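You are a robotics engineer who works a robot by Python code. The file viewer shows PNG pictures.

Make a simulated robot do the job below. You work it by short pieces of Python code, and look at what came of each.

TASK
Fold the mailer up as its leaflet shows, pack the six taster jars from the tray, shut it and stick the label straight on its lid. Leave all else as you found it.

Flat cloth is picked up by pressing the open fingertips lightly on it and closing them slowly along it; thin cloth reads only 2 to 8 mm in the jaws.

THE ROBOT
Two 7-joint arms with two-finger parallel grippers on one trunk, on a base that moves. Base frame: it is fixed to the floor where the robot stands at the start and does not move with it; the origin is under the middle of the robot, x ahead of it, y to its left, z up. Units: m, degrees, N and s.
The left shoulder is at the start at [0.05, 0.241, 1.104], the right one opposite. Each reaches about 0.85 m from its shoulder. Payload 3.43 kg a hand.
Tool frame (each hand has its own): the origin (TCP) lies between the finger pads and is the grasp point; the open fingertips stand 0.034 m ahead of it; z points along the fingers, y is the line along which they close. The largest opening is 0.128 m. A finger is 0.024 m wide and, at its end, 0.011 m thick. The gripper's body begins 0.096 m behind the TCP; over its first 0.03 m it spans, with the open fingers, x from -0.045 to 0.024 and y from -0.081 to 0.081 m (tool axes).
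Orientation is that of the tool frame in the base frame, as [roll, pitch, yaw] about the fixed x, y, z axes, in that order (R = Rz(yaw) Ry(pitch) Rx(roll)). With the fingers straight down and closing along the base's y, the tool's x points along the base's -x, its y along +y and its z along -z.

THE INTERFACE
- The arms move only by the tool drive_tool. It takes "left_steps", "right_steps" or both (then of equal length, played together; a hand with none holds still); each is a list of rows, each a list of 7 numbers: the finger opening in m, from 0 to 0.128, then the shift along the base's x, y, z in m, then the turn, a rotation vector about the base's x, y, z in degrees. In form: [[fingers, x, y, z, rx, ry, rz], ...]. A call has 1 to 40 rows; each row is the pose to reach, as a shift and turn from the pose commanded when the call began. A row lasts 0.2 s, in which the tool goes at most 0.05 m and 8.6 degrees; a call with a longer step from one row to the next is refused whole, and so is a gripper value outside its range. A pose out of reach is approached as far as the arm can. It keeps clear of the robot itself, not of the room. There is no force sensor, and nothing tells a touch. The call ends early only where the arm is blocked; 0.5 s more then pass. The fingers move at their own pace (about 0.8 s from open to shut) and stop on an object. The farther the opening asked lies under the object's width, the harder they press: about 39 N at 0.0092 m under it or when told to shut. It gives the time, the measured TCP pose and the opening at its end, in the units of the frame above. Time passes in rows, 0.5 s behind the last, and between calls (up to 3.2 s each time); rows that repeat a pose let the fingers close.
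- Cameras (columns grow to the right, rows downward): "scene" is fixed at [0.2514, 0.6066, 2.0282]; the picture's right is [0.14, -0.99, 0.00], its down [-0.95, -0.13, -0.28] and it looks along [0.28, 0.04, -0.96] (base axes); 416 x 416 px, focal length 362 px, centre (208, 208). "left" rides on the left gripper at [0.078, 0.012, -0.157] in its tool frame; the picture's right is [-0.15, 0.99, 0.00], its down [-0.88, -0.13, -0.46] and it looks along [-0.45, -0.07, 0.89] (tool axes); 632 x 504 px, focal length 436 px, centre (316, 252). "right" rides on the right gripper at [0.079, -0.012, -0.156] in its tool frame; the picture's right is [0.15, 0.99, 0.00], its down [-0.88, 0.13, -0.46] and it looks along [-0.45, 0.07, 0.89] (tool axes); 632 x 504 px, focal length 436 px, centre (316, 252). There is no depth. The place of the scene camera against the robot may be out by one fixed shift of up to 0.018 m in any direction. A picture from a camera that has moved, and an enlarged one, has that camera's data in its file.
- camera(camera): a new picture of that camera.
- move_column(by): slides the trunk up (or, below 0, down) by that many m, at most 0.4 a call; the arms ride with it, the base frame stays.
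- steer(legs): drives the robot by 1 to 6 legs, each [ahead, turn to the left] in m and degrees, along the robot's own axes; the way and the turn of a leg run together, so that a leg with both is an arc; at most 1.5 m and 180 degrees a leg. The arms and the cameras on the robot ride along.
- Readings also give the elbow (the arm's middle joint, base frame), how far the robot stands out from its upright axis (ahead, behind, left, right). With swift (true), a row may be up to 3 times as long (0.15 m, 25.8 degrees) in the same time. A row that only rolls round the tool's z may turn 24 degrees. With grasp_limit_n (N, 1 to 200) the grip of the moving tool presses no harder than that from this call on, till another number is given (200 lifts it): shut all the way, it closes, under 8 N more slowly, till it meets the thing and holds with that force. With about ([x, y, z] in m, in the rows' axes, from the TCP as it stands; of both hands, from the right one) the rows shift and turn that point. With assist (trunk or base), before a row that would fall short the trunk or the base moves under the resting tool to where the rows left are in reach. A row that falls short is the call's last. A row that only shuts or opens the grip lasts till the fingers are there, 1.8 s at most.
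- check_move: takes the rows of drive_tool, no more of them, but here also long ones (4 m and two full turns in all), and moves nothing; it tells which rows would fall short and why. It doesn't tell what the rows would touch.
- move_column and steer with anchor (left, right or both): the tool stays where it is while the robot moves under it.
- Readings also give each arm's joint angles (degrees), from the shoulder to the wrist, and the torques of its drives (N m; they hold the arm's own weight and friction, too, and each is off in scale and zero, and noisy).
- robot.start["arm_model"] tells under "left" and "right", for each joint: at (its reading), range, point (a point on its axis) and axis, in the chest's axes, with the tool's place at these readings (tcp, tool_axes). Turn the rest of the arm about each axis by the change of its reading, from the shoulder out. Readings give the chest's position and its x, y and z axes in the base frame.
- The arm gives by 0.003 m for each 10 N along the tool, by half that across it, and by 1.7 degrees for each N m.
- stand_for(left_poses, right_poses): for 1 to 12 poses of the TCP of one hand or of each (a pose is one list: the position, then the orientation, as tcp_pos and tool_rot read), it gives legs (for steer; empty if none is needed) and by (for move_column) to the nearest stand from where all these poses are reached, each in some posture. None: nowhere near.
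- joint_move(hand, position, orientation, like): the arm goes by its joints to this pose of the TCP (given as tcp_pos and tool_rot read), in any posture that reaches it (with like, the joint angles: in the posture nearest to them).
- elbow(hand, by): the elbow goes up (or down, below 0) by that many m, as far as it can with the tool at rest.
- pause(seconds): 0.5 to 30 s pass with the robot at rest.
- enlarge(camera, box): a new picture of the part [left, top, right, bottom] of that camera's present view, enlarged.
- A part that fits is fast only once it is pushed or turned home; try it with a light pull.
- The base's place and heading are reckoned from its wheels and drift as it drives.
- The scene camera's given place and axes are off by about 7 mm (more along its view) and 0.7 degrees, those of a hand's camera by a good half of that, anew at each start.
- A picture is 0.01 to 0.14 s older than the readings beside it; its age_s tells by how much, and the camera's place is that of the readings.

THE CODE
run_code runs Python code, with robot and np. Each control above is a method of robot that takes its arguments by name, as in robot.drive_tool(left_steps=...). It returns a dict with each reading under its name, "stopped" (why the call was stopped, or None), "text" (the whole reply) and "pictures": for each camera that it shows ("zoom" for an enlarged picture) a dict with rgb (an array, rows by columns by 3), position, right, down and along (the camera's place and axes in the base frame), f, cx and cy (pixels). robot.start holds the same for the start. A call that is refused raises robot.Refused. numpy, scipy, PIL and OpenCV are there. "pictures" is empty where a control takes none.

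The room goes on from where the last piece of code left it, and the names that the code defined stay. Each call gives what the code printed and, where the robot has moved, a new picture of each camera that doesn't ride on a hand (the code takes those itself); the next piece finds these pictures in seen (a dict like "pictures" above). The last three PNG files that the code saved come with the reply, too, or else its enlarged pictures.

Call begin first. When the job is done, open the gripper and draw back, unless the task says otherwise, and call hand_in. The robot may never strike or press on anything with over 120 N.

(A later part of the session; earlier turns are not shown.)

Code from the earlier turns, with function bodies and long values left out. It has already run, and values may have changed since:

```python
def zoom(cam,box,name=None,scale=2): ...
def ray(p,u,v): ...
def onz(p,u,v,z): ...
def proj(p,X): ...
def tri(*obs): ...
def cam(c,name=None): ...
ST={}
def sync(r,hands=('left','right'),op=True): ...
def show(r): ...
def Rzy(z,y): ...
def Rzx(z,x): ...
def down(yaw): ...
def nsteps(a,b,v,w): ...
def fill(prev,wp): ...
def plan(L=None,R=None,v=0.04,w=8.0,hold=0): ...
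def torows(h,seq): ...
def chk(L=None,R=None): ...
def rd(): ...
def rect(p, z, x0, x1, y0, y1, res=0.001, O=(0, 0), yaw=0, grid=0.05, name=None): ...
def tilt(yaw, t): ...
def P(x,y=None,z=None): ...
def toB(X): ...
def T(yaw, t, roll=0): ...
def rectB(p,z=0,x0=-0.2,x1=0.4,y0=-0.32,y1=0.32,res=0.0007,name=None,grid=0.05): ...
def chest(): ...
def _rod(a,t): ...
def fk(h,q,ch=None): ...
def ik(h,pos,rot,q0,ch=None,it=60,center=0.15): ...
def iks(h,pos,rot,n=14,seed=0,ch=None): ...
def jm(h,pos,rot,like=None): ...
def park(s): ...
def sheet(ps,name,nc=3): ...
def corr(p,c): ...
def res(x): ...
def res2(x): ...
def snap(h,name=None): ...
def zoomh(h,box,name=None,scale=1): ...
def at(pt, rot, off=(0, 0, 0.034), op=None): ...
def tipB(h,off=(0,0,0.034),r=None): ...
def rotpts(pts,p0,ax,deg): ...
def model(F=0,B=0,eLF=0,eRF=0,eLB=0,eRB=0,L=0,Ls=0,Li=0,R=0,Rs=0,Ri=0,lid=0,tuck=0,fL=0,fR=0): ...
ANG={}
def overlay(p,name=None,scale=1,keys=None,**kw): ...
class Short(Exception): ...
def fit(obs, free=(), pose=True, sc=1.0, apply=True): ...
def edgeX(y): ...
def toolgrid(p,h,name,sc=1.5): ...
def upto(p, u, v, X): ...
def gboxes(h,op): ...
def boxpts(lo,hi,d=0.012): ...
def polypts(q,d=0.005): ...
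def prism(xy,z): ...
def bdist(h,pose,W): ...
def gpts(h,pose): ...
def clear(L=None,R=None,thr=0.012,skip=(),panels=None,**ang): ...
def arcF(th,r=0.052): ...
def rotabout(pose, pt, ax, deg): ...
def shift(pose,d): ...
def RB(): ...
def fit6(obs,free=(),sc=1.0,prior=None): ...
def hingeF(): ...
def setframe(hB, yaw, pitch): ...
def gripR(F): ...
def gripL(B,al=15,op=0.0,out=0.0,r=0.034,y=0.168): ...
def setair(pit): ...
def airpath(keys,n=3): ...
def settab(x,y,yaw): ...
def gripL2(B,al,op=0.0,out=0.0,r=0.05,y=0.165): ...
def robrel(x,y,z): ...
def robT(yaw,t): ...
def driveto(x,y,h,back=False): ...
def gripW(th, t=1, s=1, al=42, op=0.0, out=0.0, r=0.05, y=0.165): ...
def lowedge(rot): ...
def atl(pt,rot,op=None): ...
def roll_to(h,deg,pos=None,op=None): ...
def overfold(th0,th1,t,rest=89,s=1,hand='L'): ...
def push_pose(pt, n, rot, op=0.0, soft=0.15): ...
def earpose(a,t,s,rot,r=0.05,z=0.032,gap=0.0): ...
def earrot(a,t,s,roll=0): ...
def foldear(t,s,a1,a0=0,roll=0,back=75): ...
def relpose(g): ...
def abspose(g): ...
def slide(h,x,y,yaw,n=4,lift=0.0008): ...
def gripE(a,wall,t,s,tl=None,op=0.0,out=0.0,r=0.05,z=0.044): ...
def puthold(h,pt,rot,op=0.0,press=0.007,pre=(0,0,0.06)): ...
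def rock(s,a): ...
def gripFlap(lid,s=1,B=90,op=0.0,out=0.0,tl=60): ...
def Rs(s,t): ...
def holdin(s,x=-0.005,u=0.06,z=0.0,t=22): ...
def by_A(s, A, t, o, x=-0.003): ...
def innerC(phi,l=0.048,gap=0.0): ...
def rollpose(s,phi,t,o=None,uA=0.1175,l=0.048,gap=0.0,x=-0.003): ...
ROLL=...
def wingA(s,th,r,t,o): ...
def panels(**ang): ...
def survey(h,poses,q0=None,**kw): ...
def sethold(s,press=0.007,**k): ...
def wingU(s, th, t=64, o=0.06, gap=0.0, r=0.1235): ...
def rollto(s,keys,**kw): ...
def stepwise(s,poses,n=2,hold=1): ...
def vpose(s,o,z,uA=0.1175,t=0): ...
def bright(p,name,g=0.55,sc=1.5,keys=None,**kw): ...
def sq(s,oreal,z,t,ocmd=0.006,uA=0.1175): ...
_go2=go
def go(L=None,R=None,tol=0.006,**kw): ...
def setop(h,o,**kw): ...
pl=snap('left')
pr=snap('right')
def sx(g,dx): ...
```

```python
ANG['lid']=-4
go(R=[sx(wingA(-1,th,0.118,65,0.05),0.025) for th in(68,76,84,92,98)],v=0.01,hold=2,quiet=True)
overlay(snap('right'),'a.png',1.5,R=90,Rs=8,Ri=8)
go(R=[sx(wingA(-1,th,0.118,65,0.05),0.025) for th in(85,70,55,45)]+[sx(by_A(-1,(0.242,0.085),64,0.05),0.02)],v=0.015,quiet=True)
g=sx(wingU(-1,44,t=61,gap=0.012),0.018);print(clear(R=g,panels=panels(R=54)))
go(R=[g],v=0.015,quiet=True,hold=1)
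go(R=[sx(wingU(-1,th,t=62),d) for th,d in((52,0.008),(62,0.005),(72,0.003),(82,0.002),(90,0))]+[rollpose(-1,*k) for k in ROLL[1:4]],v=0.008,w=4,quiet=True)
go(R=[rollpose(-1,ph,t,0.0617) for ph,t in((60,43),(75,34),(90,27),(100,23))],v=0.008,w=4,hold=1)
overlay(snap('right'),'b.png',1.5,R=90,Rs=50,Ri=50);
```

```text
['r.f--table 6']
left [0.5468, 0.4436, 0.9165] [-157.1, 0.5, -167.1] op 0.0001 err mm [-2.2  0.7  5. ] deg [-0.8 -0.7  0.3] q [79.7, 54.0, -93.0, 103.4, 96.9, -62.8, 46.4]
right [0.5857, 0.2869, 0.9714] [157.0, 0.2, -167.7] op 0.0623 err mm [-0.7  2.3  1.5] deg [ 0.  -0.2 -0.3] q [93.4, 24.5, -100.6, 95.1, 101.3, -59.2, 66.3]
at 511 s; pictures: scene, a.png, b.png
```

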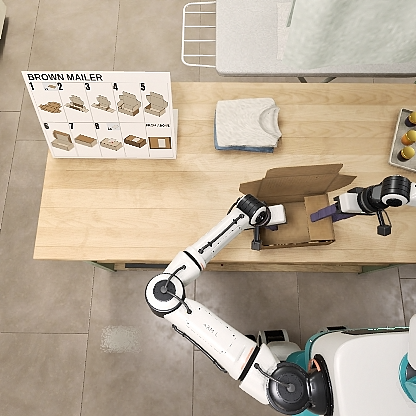

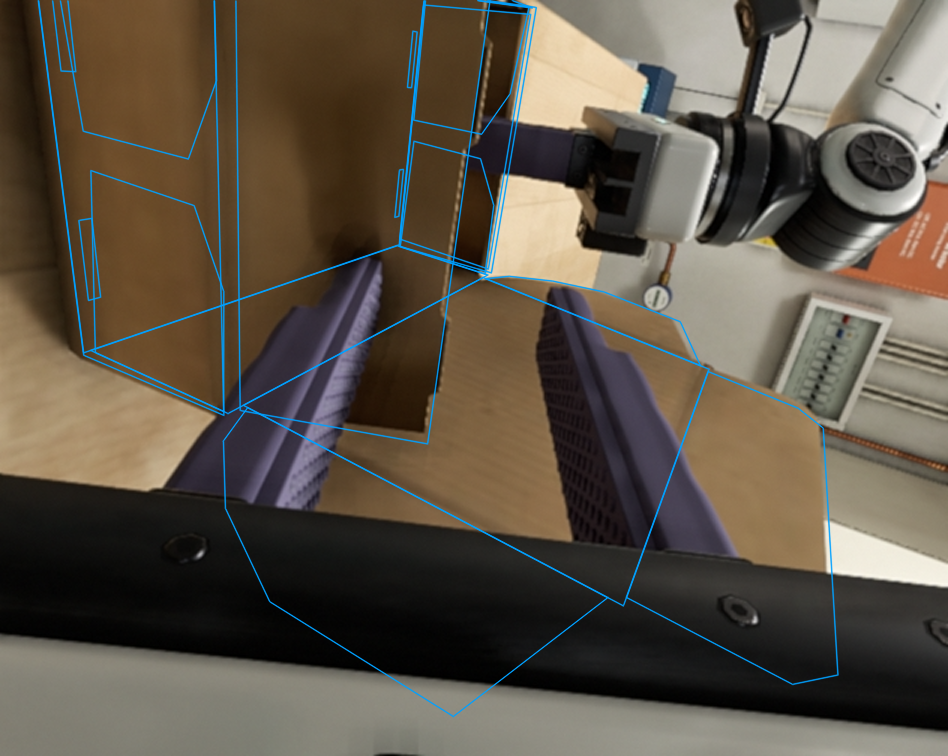

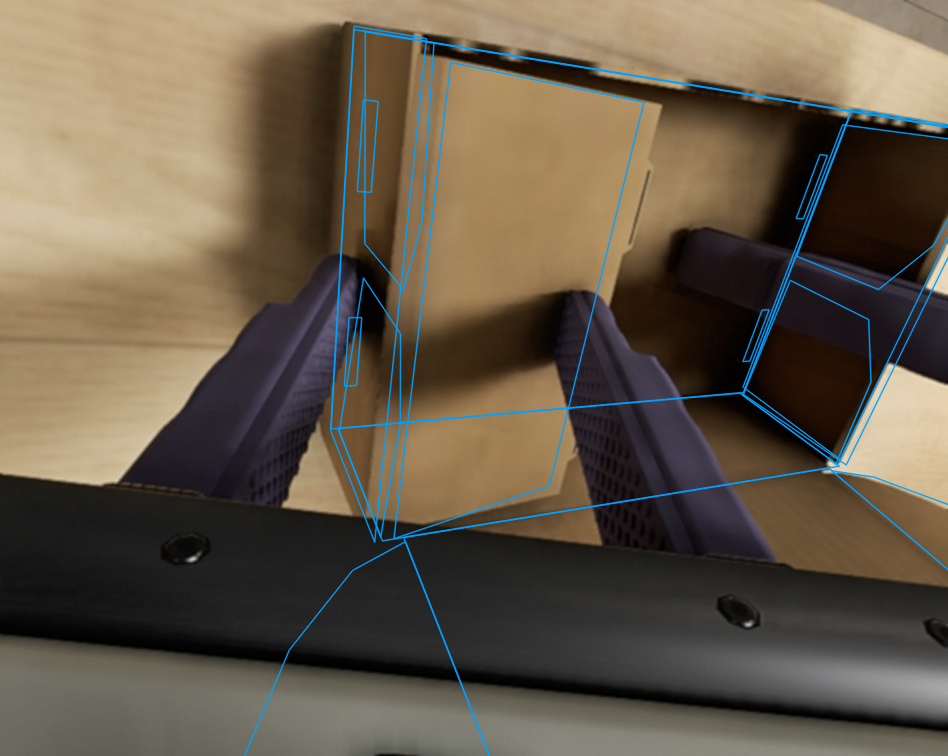

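```python
stepwise(-1,[rollpose(-1,ph,t) for ph,t in((112,16),(124,12),(136,8),(148,3),(158,0))])
def sqs(s,seq,lim,ocmd=0.004,hold=2):
    h='left' if s>0 else 'right'
    for t,o,z in seq:
        r=go(**{h[0].upper():[sq(s,o,z,t,ocmd)]},hold=hold,grasp_limit_n=lim,quiet=True,w=2,tol=0.012)
        print(t,z,r[h+'_opening'],toB(r[h+'_tcp_pos'])-toB(ST[h][0]))
    return r
go(R=[sq(-1,0.023,0.027,0,0.023)],hold=2,quiet=True,grasp_limit_n=15)
sqs(-1,[(0,0.020,0.027),(3,0.018,0.027),(6,0.016,0.027),(8,0.015,0.027)],22)
pl=snap('left');u,v=proj(pl,P(-0.04,-0.1,0.0));box=[int(u-55),int(v-44),int(u+55),int(v+44)];print(box)
bright(zoomh('left',box),'a.png');snap('right','b.png');
```

```text
left [0.5469, 0.4437, 0.9165] [-157.2, 0.5, -167.1] op 0.0001 err mm [-2.1  0.8  5. ] deg [-0.7 -0.7  0.3] q [79.5, 54.0, -93.2, 103.2, 96.7, -62.5, 46.3]
right [0.5862, 0.2859, 0.9467] [-179.6, 0.0, -167.5] op 0.0287 err mm [0.  0.2 2.3] deg [-0.4 -0.1 -0.1] q [97.3, 6.8, -107.7, 82.8, 99.6, -74.7, 72.8]
0 0.027 0.0212 [-0.0002 -0.0001  0.0007]
3 0.027 0.0193 [-0.0006  0.0005  0.0003]
6 0.027 0.0163 [-0.0008 -0.0003  0.002 ]
8 0.027 0.015 [-0.0002  0.0001  0.0003]
[7, 115, 117, 203]
at 519 s; pictures: scene, a.png, b.png
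```

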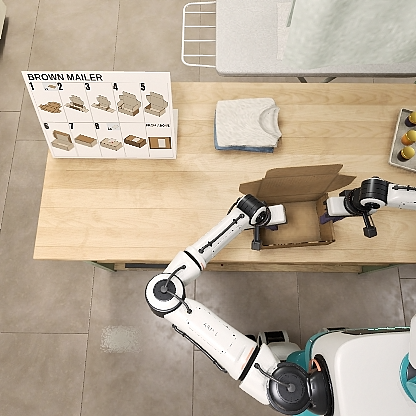

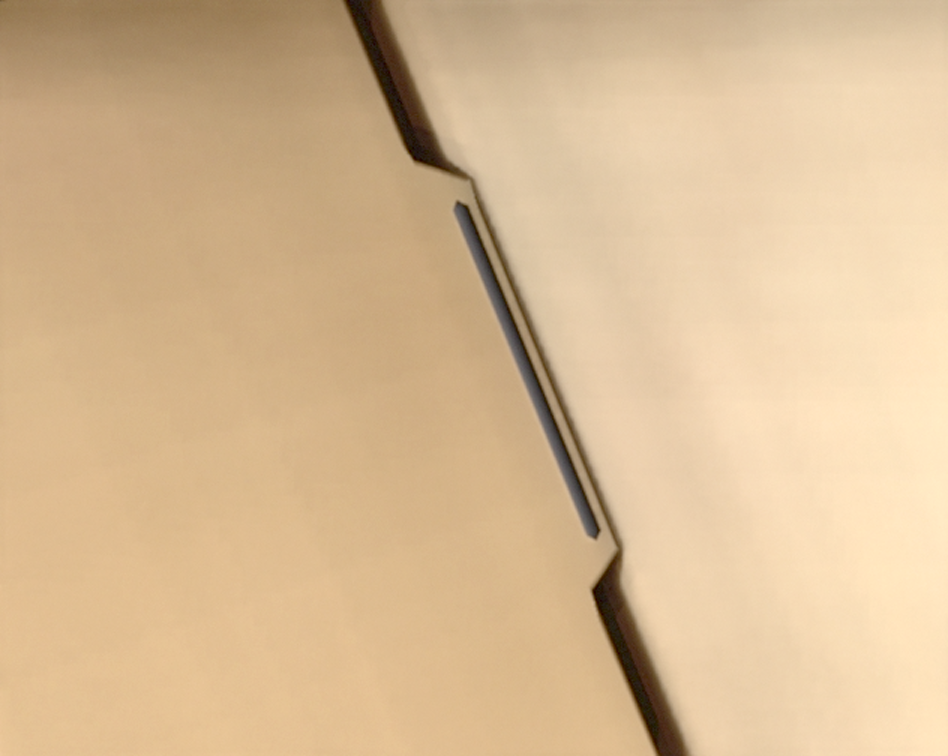

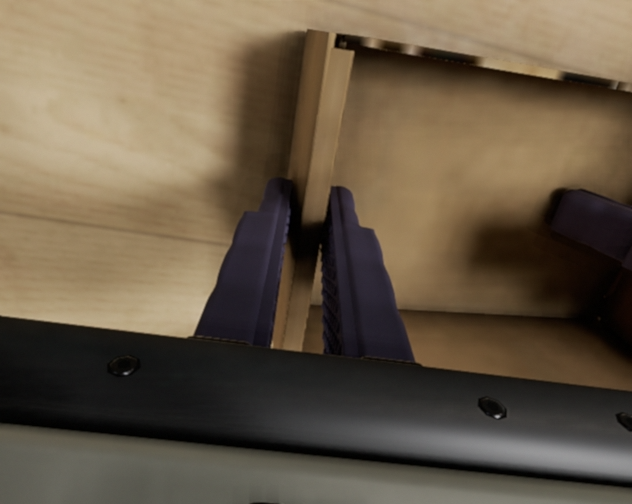

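```python
go(R=[sq(-1,0.018,0.027,7,0.0185)],hold=2,quiet=True)
go(R=[sq(-1,0.018,0.025,-2,0.0185)],hold=1,quiet=True,w=3)
sqs(-1,[(-2,0.015,0.025),(0,0.012,0.025),(2,0.011,0.025)],22,0.003,3)
bright(zoomh('left',box),'a.png')
```

```text
-2 0.025 0.0173 [0.     0.0013 0.0003]
0 0.025 0.0139 [-0.0008  0.0007  0.0008]
2 0.025 0.0121 [-0.0007  0.0007  0.0002]
at 524 s; pictures: scene, a.png
```

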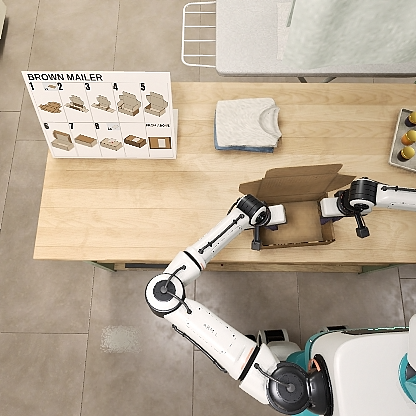

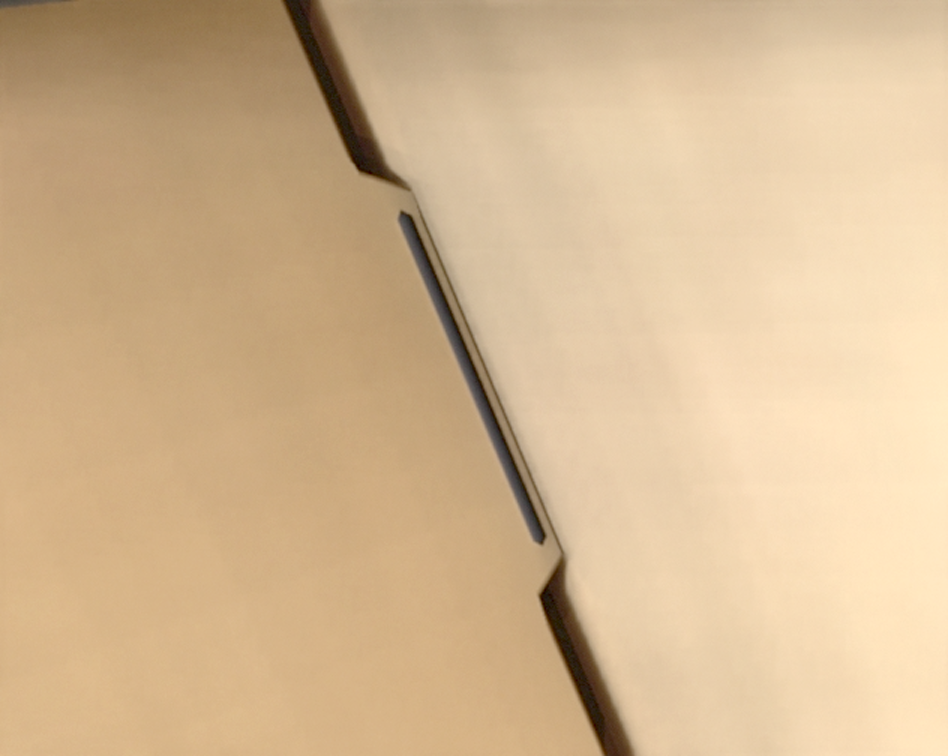

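```python
sqs(-1,[(4,0.011,0.025),(5.5,0.011,0.025)],22,0.003,2)
go(R=[sq(-1,0.013,0.025,5,0.0145)],hold=2,quiet=True)
go(R=[sq(-1,0.0145,0.025,-2,0.0145)],hold=1,quiet=True,w=3)
sqs(-1,[(-2,0.012,0.025),(0,0.0105,0.025),(2,0.010,0.025)],22,0.003,3)
bright(zoomh('left',box),'a.png')
```

```text
4 0.025 0.0107 [-0.001   0.0018 -0.0005]
5.5 0.025 0.0107 [-0.001   0.0025 -0.0006]
-2 0.025 0.0102 [ 0.0001 -0.0011 -0.0006]
0 0.025 0.0087 [ 0.0001  0.0003 -0.0008]
2 0.025 0.0087 [ 0.0006  0.0005 -0.0004]
at 530 s; pictures: scene, a.png
```

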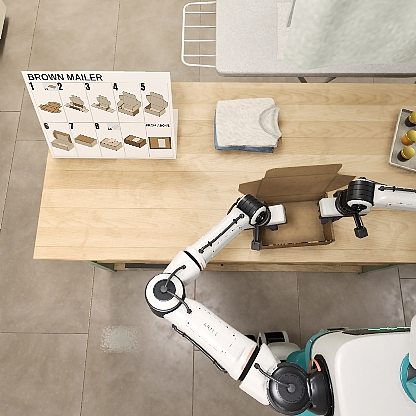

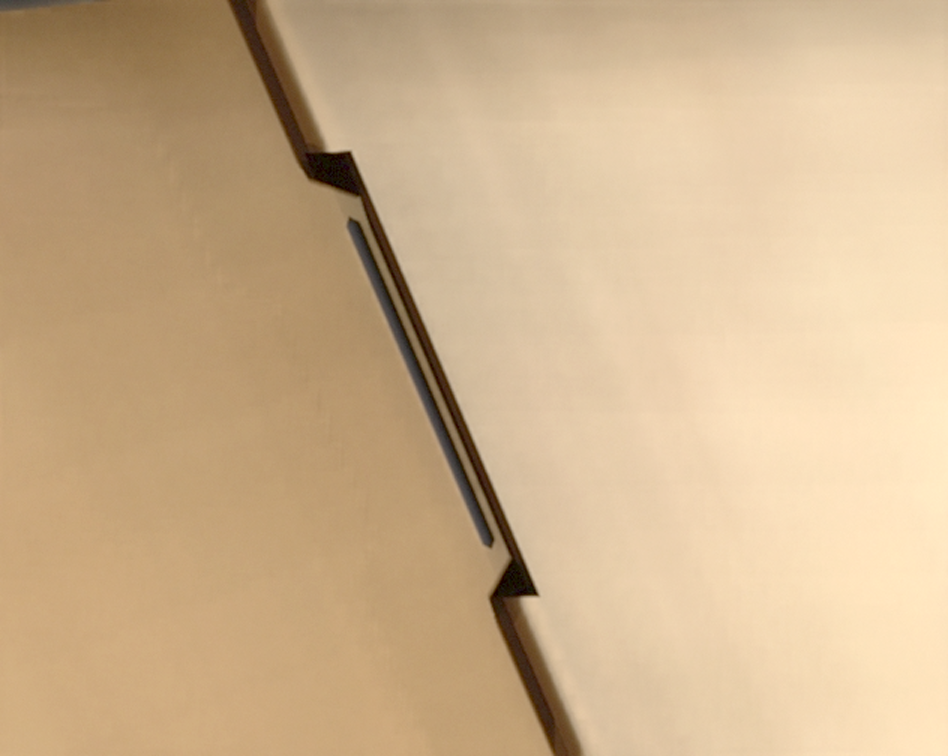

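```python
sqs(-1,[(0,0.0095,z) for z in(0.024,0.021,0.018,0.015,0.013,0.011)],12,0.003,1)
bright(zoomh('left',box),'a.png')
go(R=[sq(-1,0.0095,0.017,0,0.003)],quiet=True,tol=0.01)
go(R=[sq(-1,0.0095,0.018,0,0.016)],hold=3,quiet=True)
go(R=[sq(-1,0.0095,0.02,0,0.03)],hold=3,grasp_limit_n=200)
bright(zoomh('left',box),'b.png')
u,v=proj(pl,P(0.04,-0.108,0.0));bright(zoomh('left',[int(u-55),int(v-44),int(u+55),int(v+44)]),'c.png')
```

```text
0 0.024 0.0087 [ 0.0006 -0.      0.0007]
0 0.021 0.0087 [ 0.0006 -0.      0.0037]
0 0.018 0.0087 [ 0.0006 -0.      0.0067]
0 0.015 0.0087 [ 0.0006 -0.      0.0097]
0 0.013 0.0087 [ 0.0006 -0.      0.0115]
left [0.5469, 0.4438, 0.9166] [-157.4, 1.0, -167.0] op 0.0001 err mm [-2.1  0.9  5.1] deg [-0.4 -1.1  0.4] q [79.2, 53.9, -93.3, 103.1, 96.2, -62.1, 46.3]
right [0.588, 0.2772, 0.9414] [-179.8, 0.1, -167.5] op 0.0085 err mm [-0.2  0.5 12.4] deg [-0.2 -0.1 -0.1] q [96.7, 8.2, -108.2, 83.8, 98.6, -74.0, 72.6]
Traceback (most recent call last):
  File "code105", line 2, in <module>
    sqs(-1,[(0,0.0095,z) for z in(0.024,0.021,0.018,0.015,0.013,0.011)],12,0.003,1)
    ~~~^^^^^^^^^^^^^^^^^^^^^^^^^^^^^^^^^^^^^^^^^^^^^^^^^^^^^^^^^^^^^^^^^^^^^^^^^^^^
  File "code102", line 6, in sqs
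    r=go(**{h[0].upper():[sq(s,o,z,t,ocmd)]},hold=hold,grasp_limit_n=lim,quiet=True,w=2,tol=0.012)
  File "code98", line 8, in go
    if np.linalg.norm(e)>tol: show(r);raise Short('pose error %s %s'%(h,e))
                                      ^^^^^^^^^^^^^^^^^^^^^^^^^^^^^^^^^^^^^
Short: pose error right [-0.0002  0.0005  0.0124]
at 534 s; pictures: scene
```

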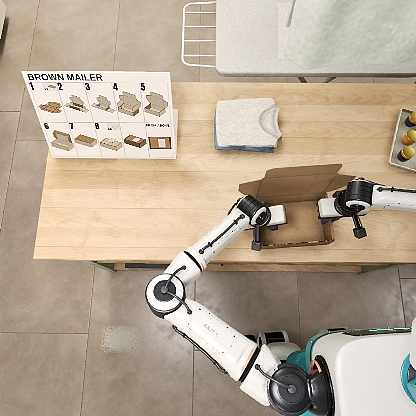

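```python
bright(zoomh('left',box),'a.png')
r=go(R=[sq(-1,0.0095,0.021,0,0.003)],quiet=True,tol=0.01);show(r)
bright(zoomh('left',box),'b.png');bright(zoomh('right',[240,10,420,153]),'c.png')
```

```text
left [0.547, 0.4438, 0.9164] [-157.1, 0.6, -167.0] op 0.0001 err mm [-2.   0.9  4.9] deg [-0.7 -0.8  0.4] q [79.3, 53.9, -93.2, 103.2, 96.4, -62.2, 46.4]
right [0.588, 0.2772, 0.9413] [-179.7, 0.3, -167.6] op 0.0085 err mm [-0.2  0.5  2.3] deg [-0.2 -0.4 -0.2] q [96.8, 8.3, -108.1, 84.2, 98.5, -74.1, 72.9]
at 534 s; pictures: scene, a.png, b.png, c.png
```

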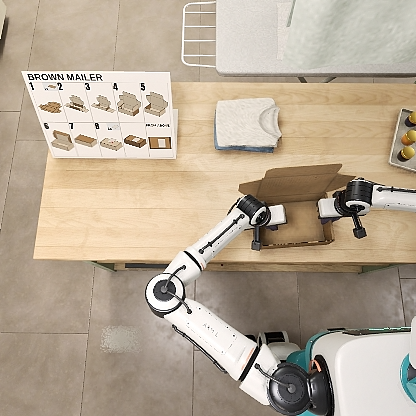

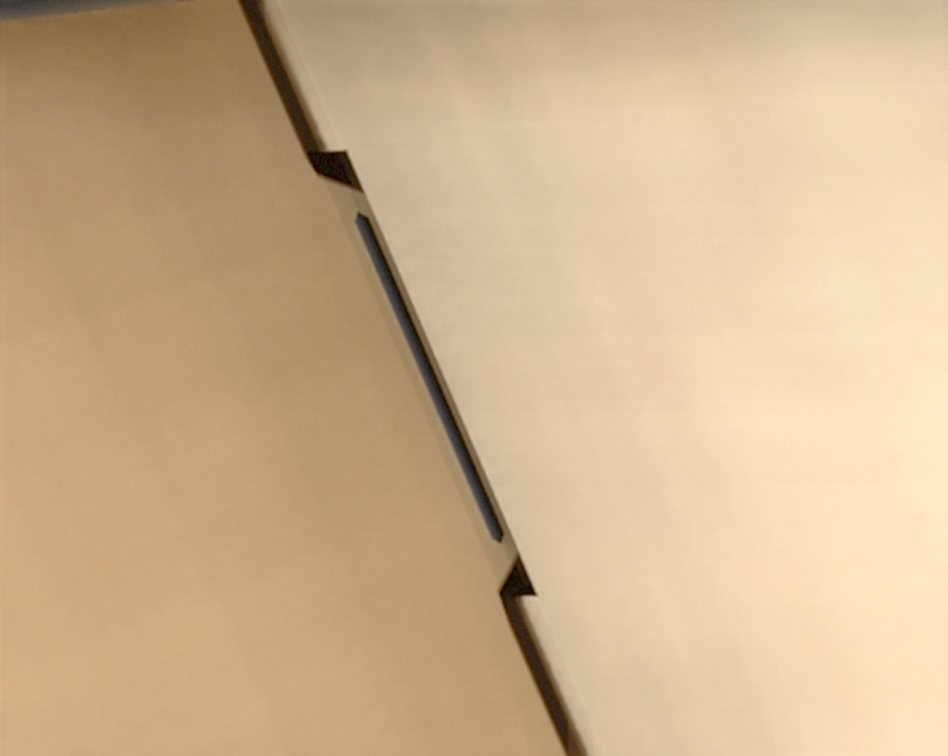

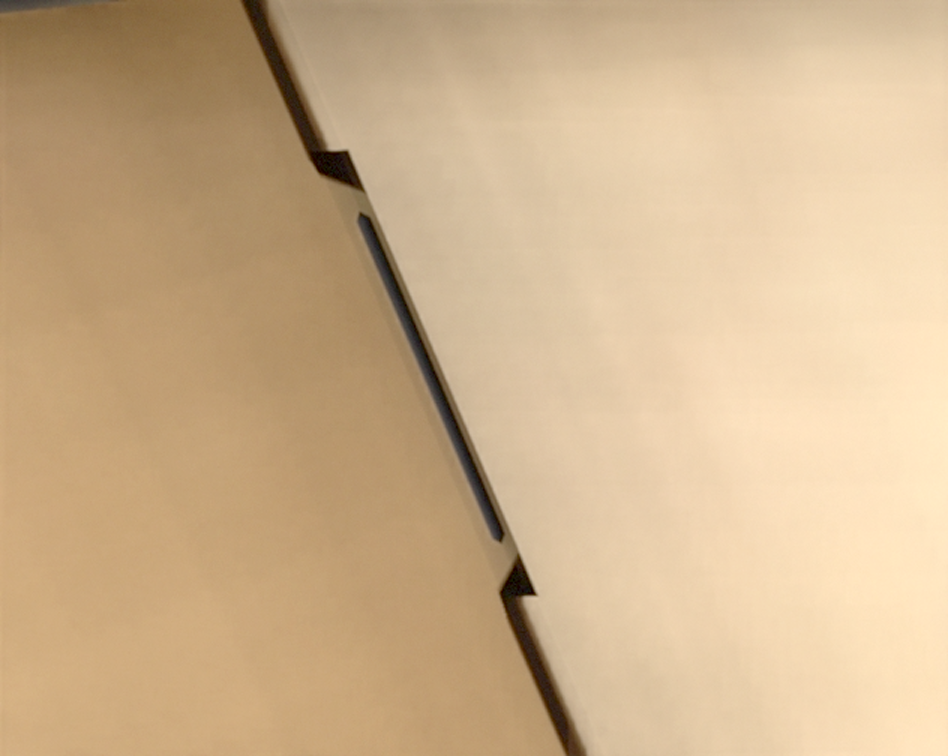

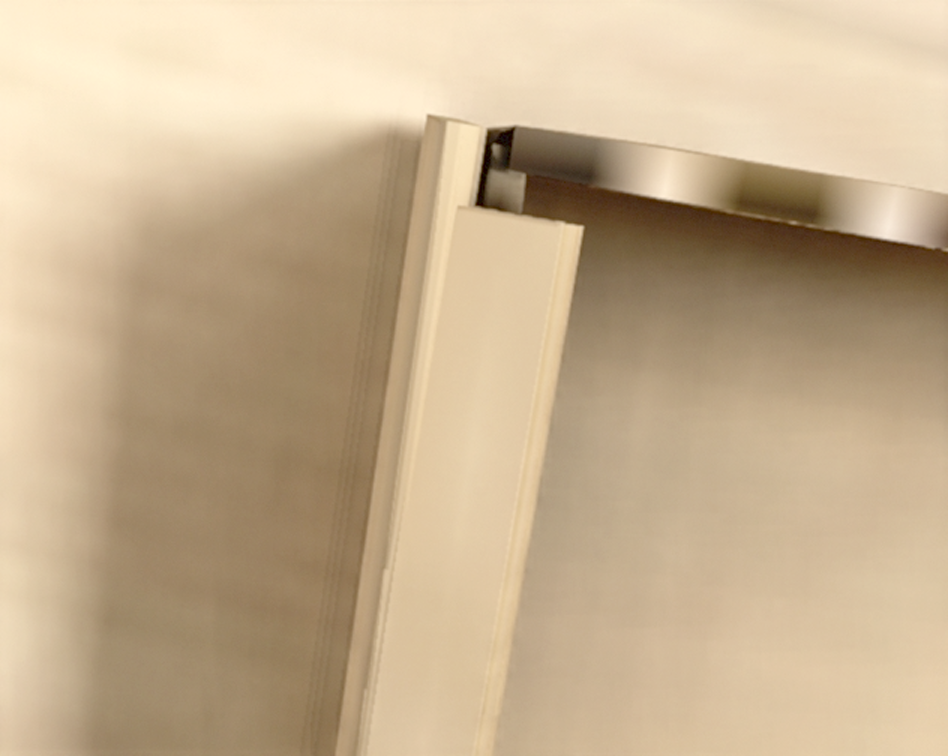

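```python
go(R=[sq(-1,0.0095,0.023,0,0.0125)],hold=3,quiet=True)
bright(zoomh('left',box),'a.png')
sqs(-1,[(0,0.0095,0.023)],8,0.003,5)
sqs(-1,[(0,0.0095,z) for z in(0.020,0.017,0.014)],8,0.003,1)
bright(zoomh('left',box),'b.png')
go(R=[sq(-1,0.0095,0.019,0,0.003)],quiet=True,tol=0.01)
go(R=[sq(-1,0.0095,0.02,0,0.016)],hold=3,quiet=True,grasp_limit_n=200)
go(R=[sq(-1,0.0095,0.02,0,0.03)],hold=3)
bright(zoomh('left',box),'c.png')
```

```text
0 0.023 0.0089 [ 0.0011  0.0003 -0.0015]
0 0.02 0.0089 [0.001  0.0005 0.0015]
0 0.017 0.0089 [0.0011 0.0004 0.0045]
0 0.014 0.0089 [0.0011 0.0005 0.0074]
left [0.5471, 0.4439, 0.9164] [-157.2, 0.6, -167.1] op 0.0001 err mm [-1.9  1.   4.9] deg [-0.6 -0.8  0.3] q [79.3, 53.9, -93.2, 103.2, 96.5, -62.3, 46.3]
right [0.589, 0.2783, 0.9381] [-179.8, 0.0, -167.4] op 0.03 err mm [0.8 1.6 0.1] deg [-0.2 -0.  -0. ] q [96.1, 8.2, -108.0, 84.0, 98.1, -74.0, 72.8]
at 541 s; pictures: scene, a.png, b.png, c.png
```

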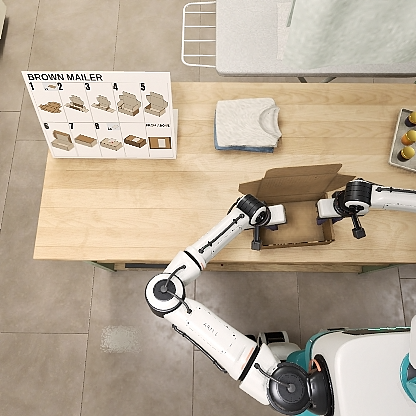

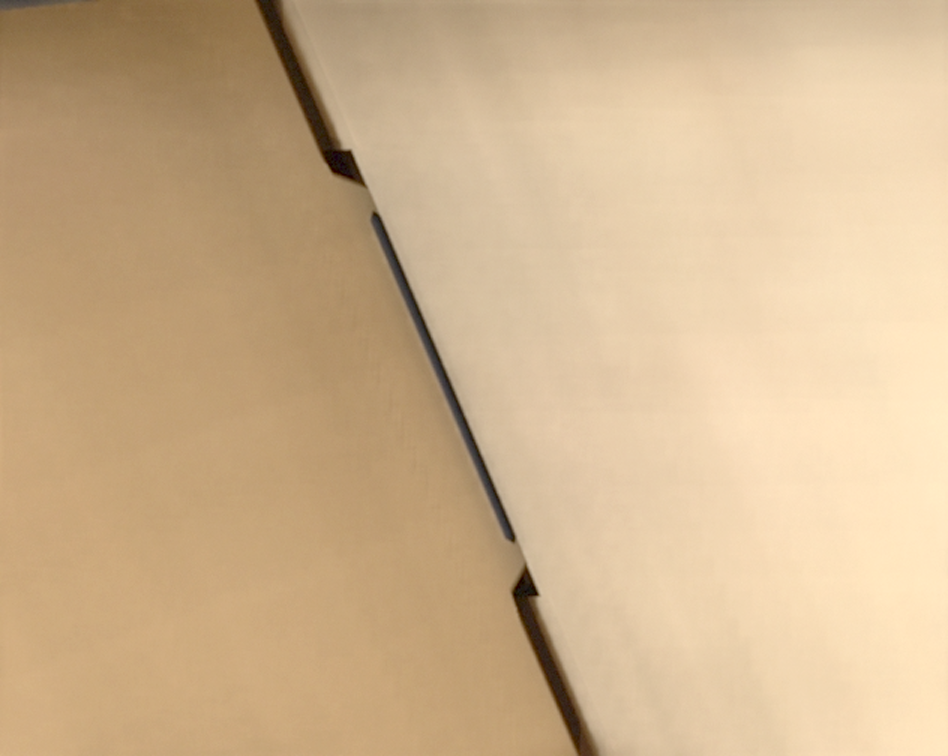

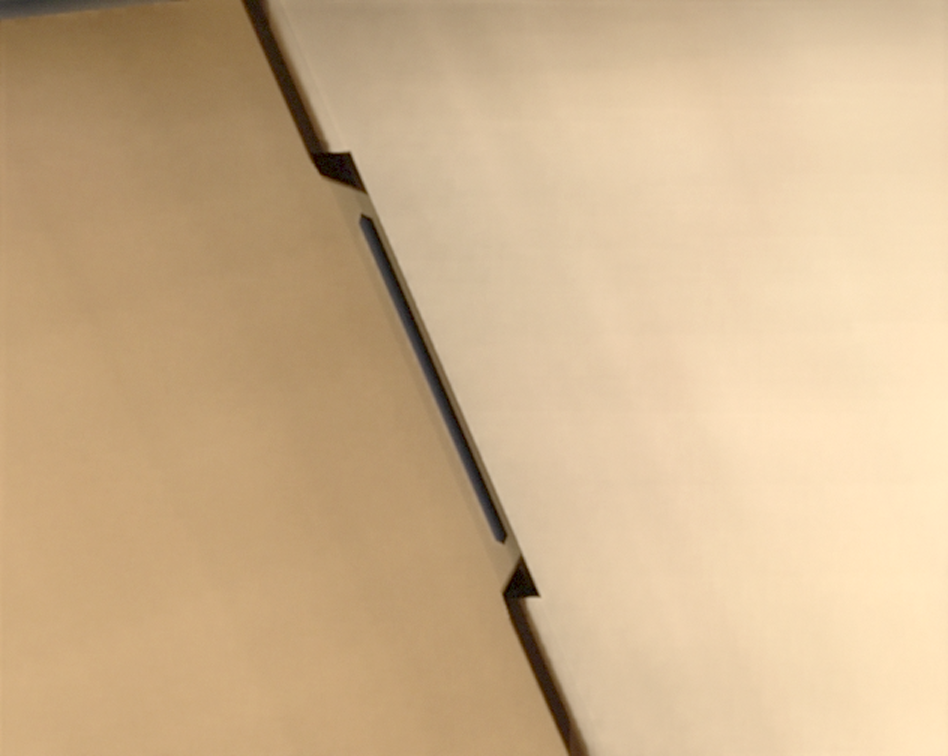

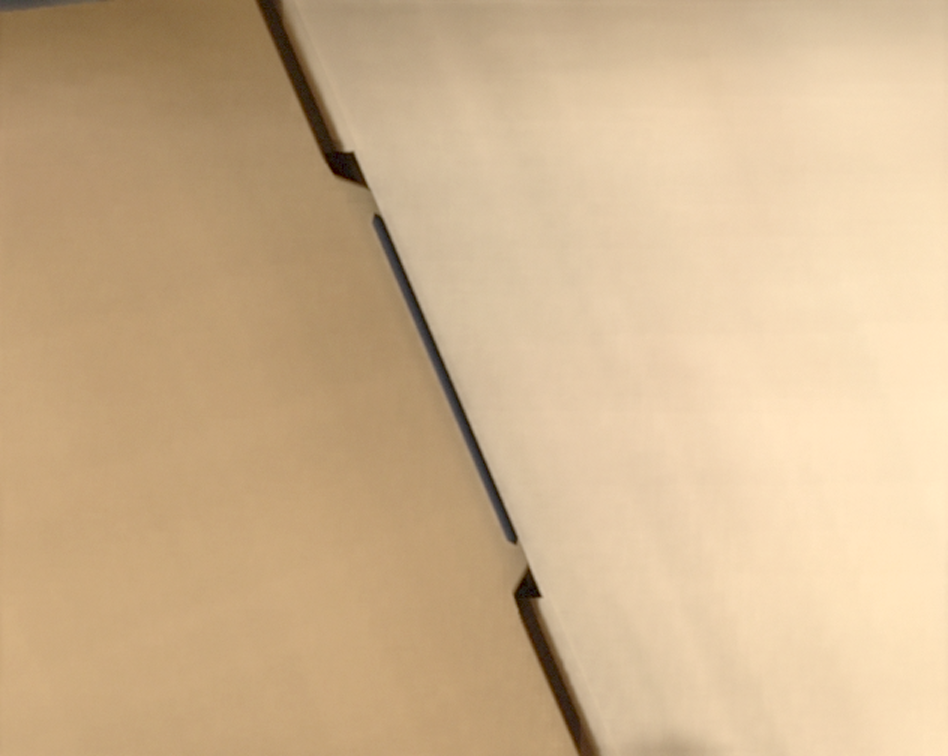

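```python
go(R=[shift(ST['right'],(0,0,0.07))],v=0.025,quiet=True)
print(setop('right',0.0))
def spine(s,z,x=0.0): return holdin(s,x=x,u=0.1095,z=z,t=12)
go(R=[spine(-1,0.085),spine(-1,0.076)],v=0.015,quiet=True)
for z in(0.072,0.069,0.066,0.063,0.060):
    r=go(R=[spine(-1,z)],v=0.005,hold=1,quiet=True,tol=0.013);print(z,toB(r['right_tcp_pos'])-toB(ST['right'][0]),r['right_joint torques'])
bright(zoomh('left',box),'a.png')
go(R=[spine(-1,0.075),spine(-1,0.10)],v=0.01,quiet=True)
bright(zoomh('left',box),'b.png')
u,v=proj(pl,P(0.04,-0.108,0.0));bright(zoomh('left',[int(u-55),int(v-44),int(u+55),int(v+44)]),'c.png')
```

```text
0.0
0.072 [ 0.0006  0.0018 -0.0009] [15.14, 0.56, 4.82, -1.05, 0.11, 0.17, -0.02]
0.069 [ 0.0005  0.0032 -0.0002] [15.26, 1.28, 4.94, -0.18, 0.04, 0.1, -0.1]
0.066 [-0.0008  0.0014 -0.0002] [14.76, 1.55, 4.48, -0.18, 0.07, 0.02, -0.05]
0.063 [0.0004 0.0031 0.0023] [14.32, 0.81, 4.28, -1.15, -0.09, -0.19, -0.07]
0.06 [-0.0001  0.0017  0.0021] [14.01, 0.99, 3.91, -0.81, -0.24, -0.22, -0.08]
at 549 s; pictures: scene, a.png, b.png, c.png
```

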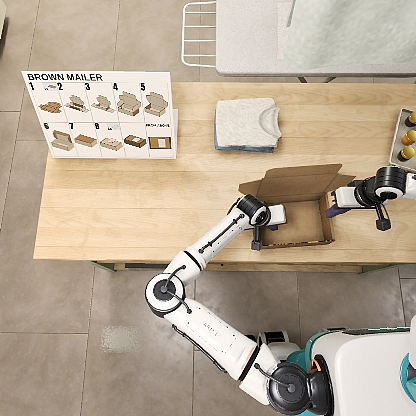

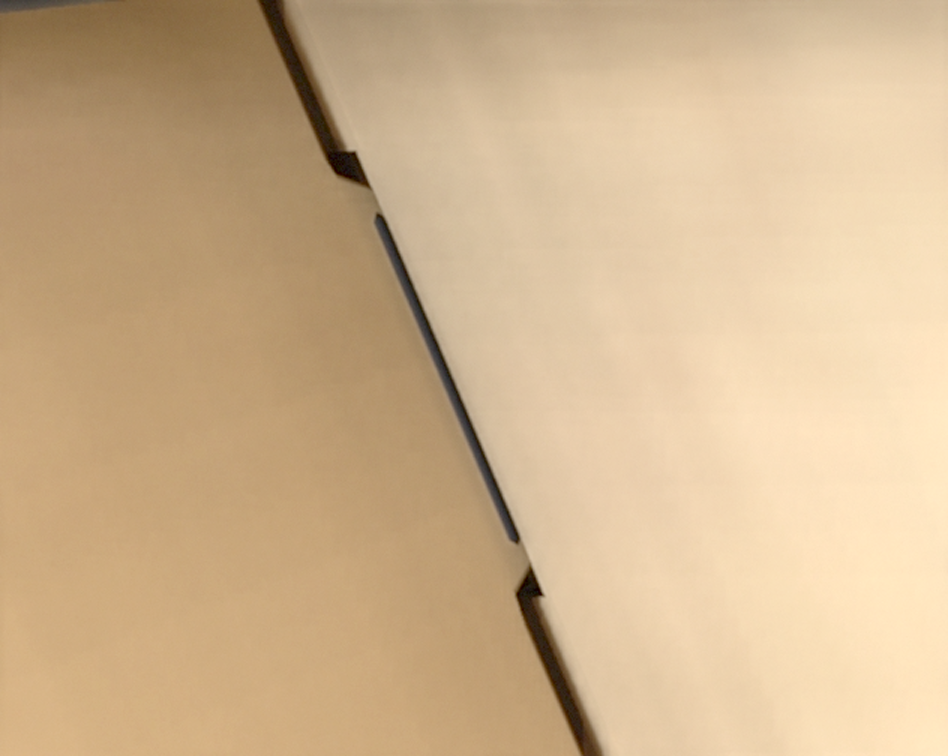

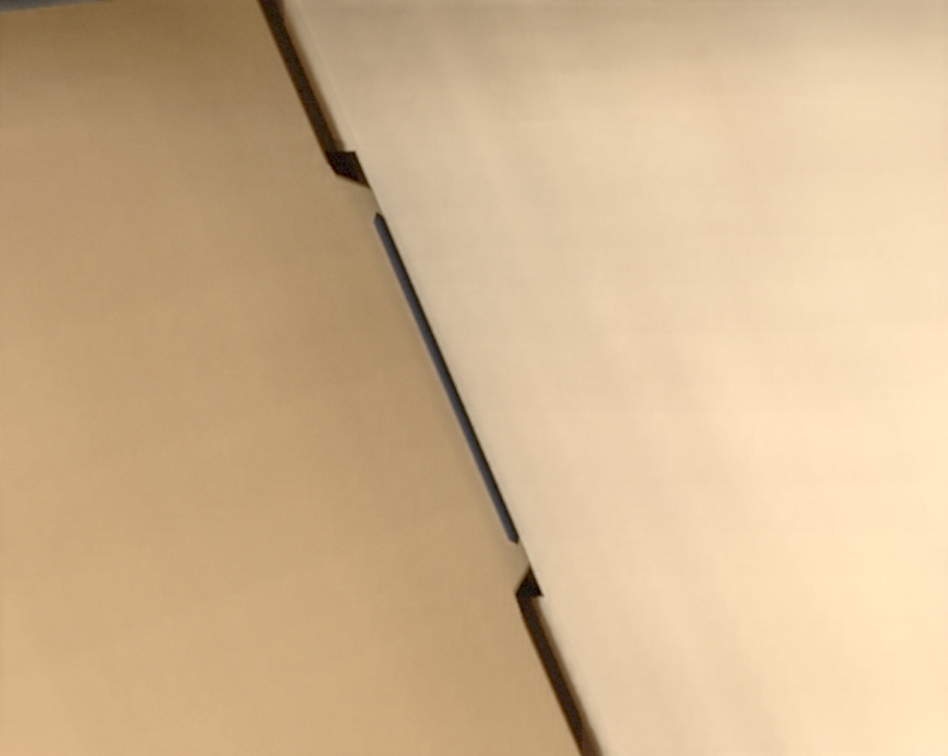

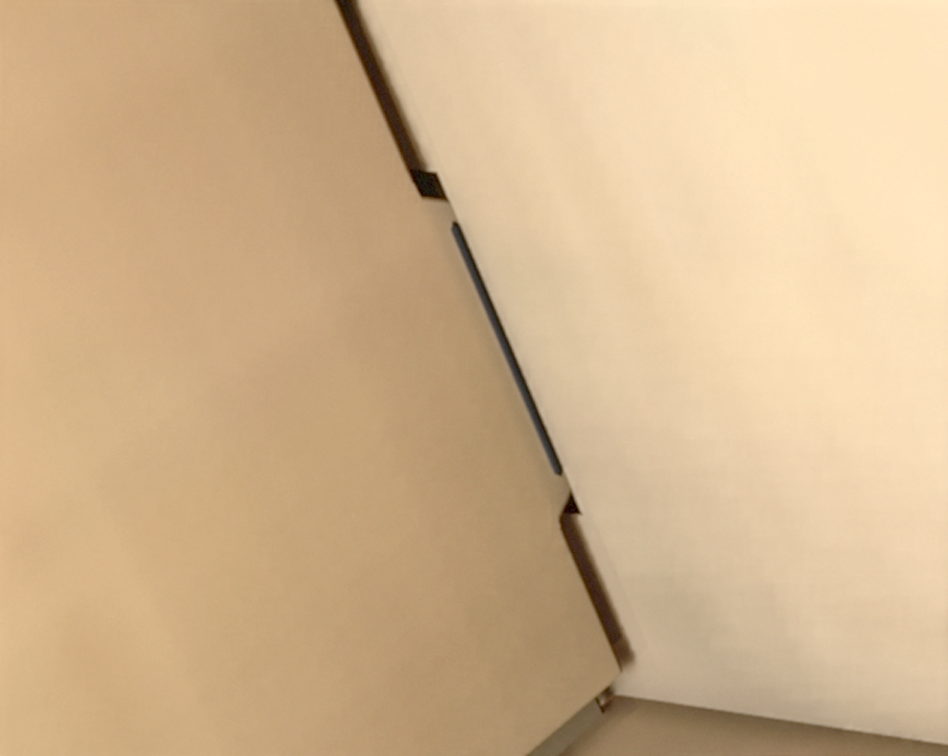

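```python
def force(h,r,r0):
    p,R,pts,ax=fk(h,r[h+'_joint angles']);J=np.cross(ax,p+R[:,2]*0.034-pts)
    dt=np.array(r[h+'_joint torques'])-np.array(r0[h+'_joint torques']);w=np.array([1,1,1,1,3,3,0.5])
    return RB().inv().apply(np.linalg.lstsq(J*w[:,None],dt*w,rcond=None)[0]).round(1)
def spine(s,z,x=0.0,u=0.1145,t=6): return holdin(s,x=x,u=u,z=z,t=t)
go(R=[spine(-1,0.085),spine(-1,0.076)],v=0.015,quiet=True)
r0=go(R=[spine(-1,0.073)],v=0.005,hold=1,quiet=True)
for z in(0.070,0.067,0.064,0.061,0.058):
    r=go(R=[spine(-1,z)],v=0.005,hold=1,quiet=True,tol=0.016);print(z,toB(r['right_tcp_pos'])-toB(ST['right'][0]),force('right',r,r0),r['right_joint torques'])
bright(zoomh('left',box),'a.png');bright(zoomh('right',[240,120,420,263]),'b.png')
go(R=[spine(-1,0.075)],v=0.01,quiet=True)
bright(zoomh('left',box),'c.png')
```

```text
0.07 [ 0.0004  0.0015 -0.0006] [-0.5  0.3 -0.8] [15.05, 0.6, 4.61, -0.61, 0.06, -0.02, -0.11]
0.067 [0.0011 0.0007 0.0026] [ 0.8  0.2 -3.2] [14.06, 0.75, 4.19, -1.39, -0.27, -0.05, -0.07]
0.064 [0.001  0.0012 0.0054] [-0.7  1.  -8. ] [11.73, 0.61, 2.85, 0.62, 0.04, -0.01, -0.01]
0.061 [-0.0008  0.0033  0.007 ] [  1.7   0.4 -12.6] [10.27, 0.79, 1.35, -1.0, -0.56, -0.17, -0.06]
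0.058 [-0.0009  0.0035  0.0098] [  2.6   1.9 -17.4] [8.29, -0.26, 0.66, -0.97, -0.8, 0.06, -0.06]
at 554 s; pictures: scene, a.png, b.png, c.png
```

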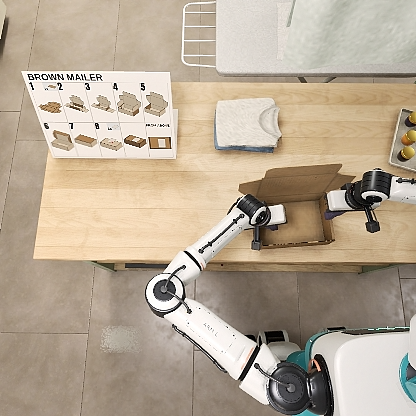

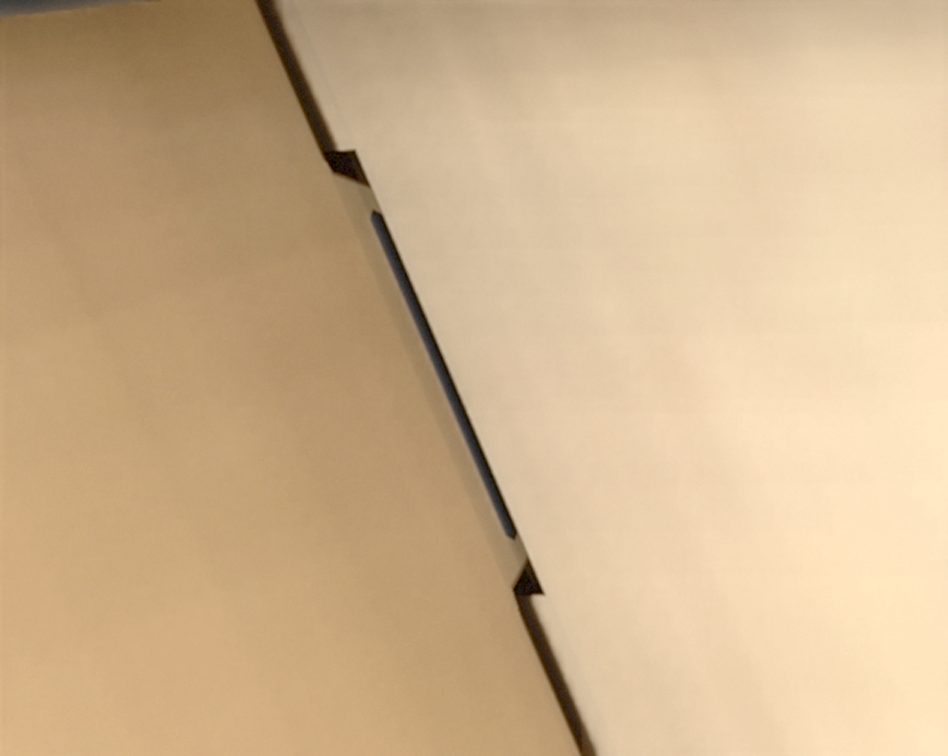

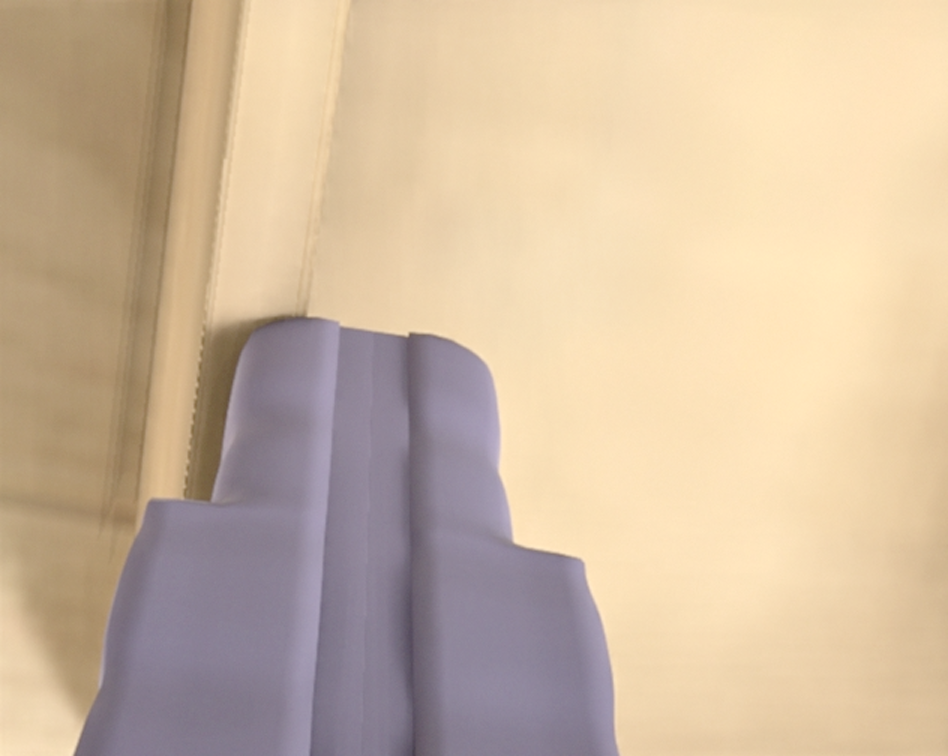

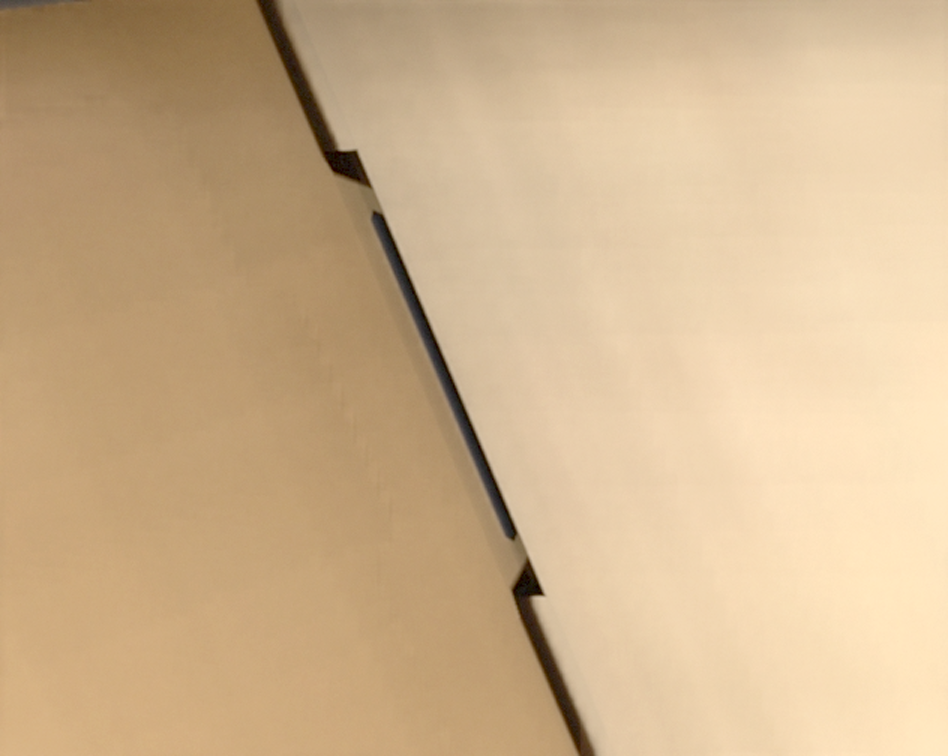

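```python
ANG.update(R=90,Rs=90,Ri=90,eRF=90,eRB=90)
go(R=[spine(-1,0.12)],v=0.02,quiet=True)
go(L=[holdin(1,z=0.02,u=0.05),holdin(1,z=0.09,u=0.05),(P(-0.03,0.25,0.16),Rs(1,25),0.0)],v=0.025,quiet=True)
go(R=[holdin(-1,z=0.09,u=0.03),holdin(-1,z=0.025,u=0.03)],v=0.025,quiet=True)
pr=snap('right')
ims=[]
for x in(-0.04,0.04):
    u,v=proj(pr,P(x,0.108,0.0));z=zoomh('right',[int(u-55),int(v-44),int(u+55),int(v+44)]);a=z['rgb']/np.percentile(z['rgb'],99);ims.append((np.clip(a,0,1)**0.5*255).astype(np.uint8))
sheet(ims,'a.png',2)
go(R=[holdin(-1,z=0.10,u=0.04),(P(-0.03,-0.25,0.16),Rs(-1,25),0.0)],v=0.025,quiet=True)
go(L=[holdin(1,z=0.10,u=0.04),holdin(1,z=0.025,u=0.03)],v=0.025,quiet=True)
pl=snap('left');ims=[]
for x in(-0.04,0.04):
    u,v=proj(pl,P(x,-0.108,0.0));z=zoomh('left',[int(u-55),int(v-44),int(u+55),int(v+44)]);a=z['rgb']/np.percentile(z['rgb'],99);ims.append((np.clip(a,0,1)**0.5*255).astype(np.uint8))
sheet(ims,'b.png',2)
```

```text
at 568 s; pictures: scene, a.png, b.png
```

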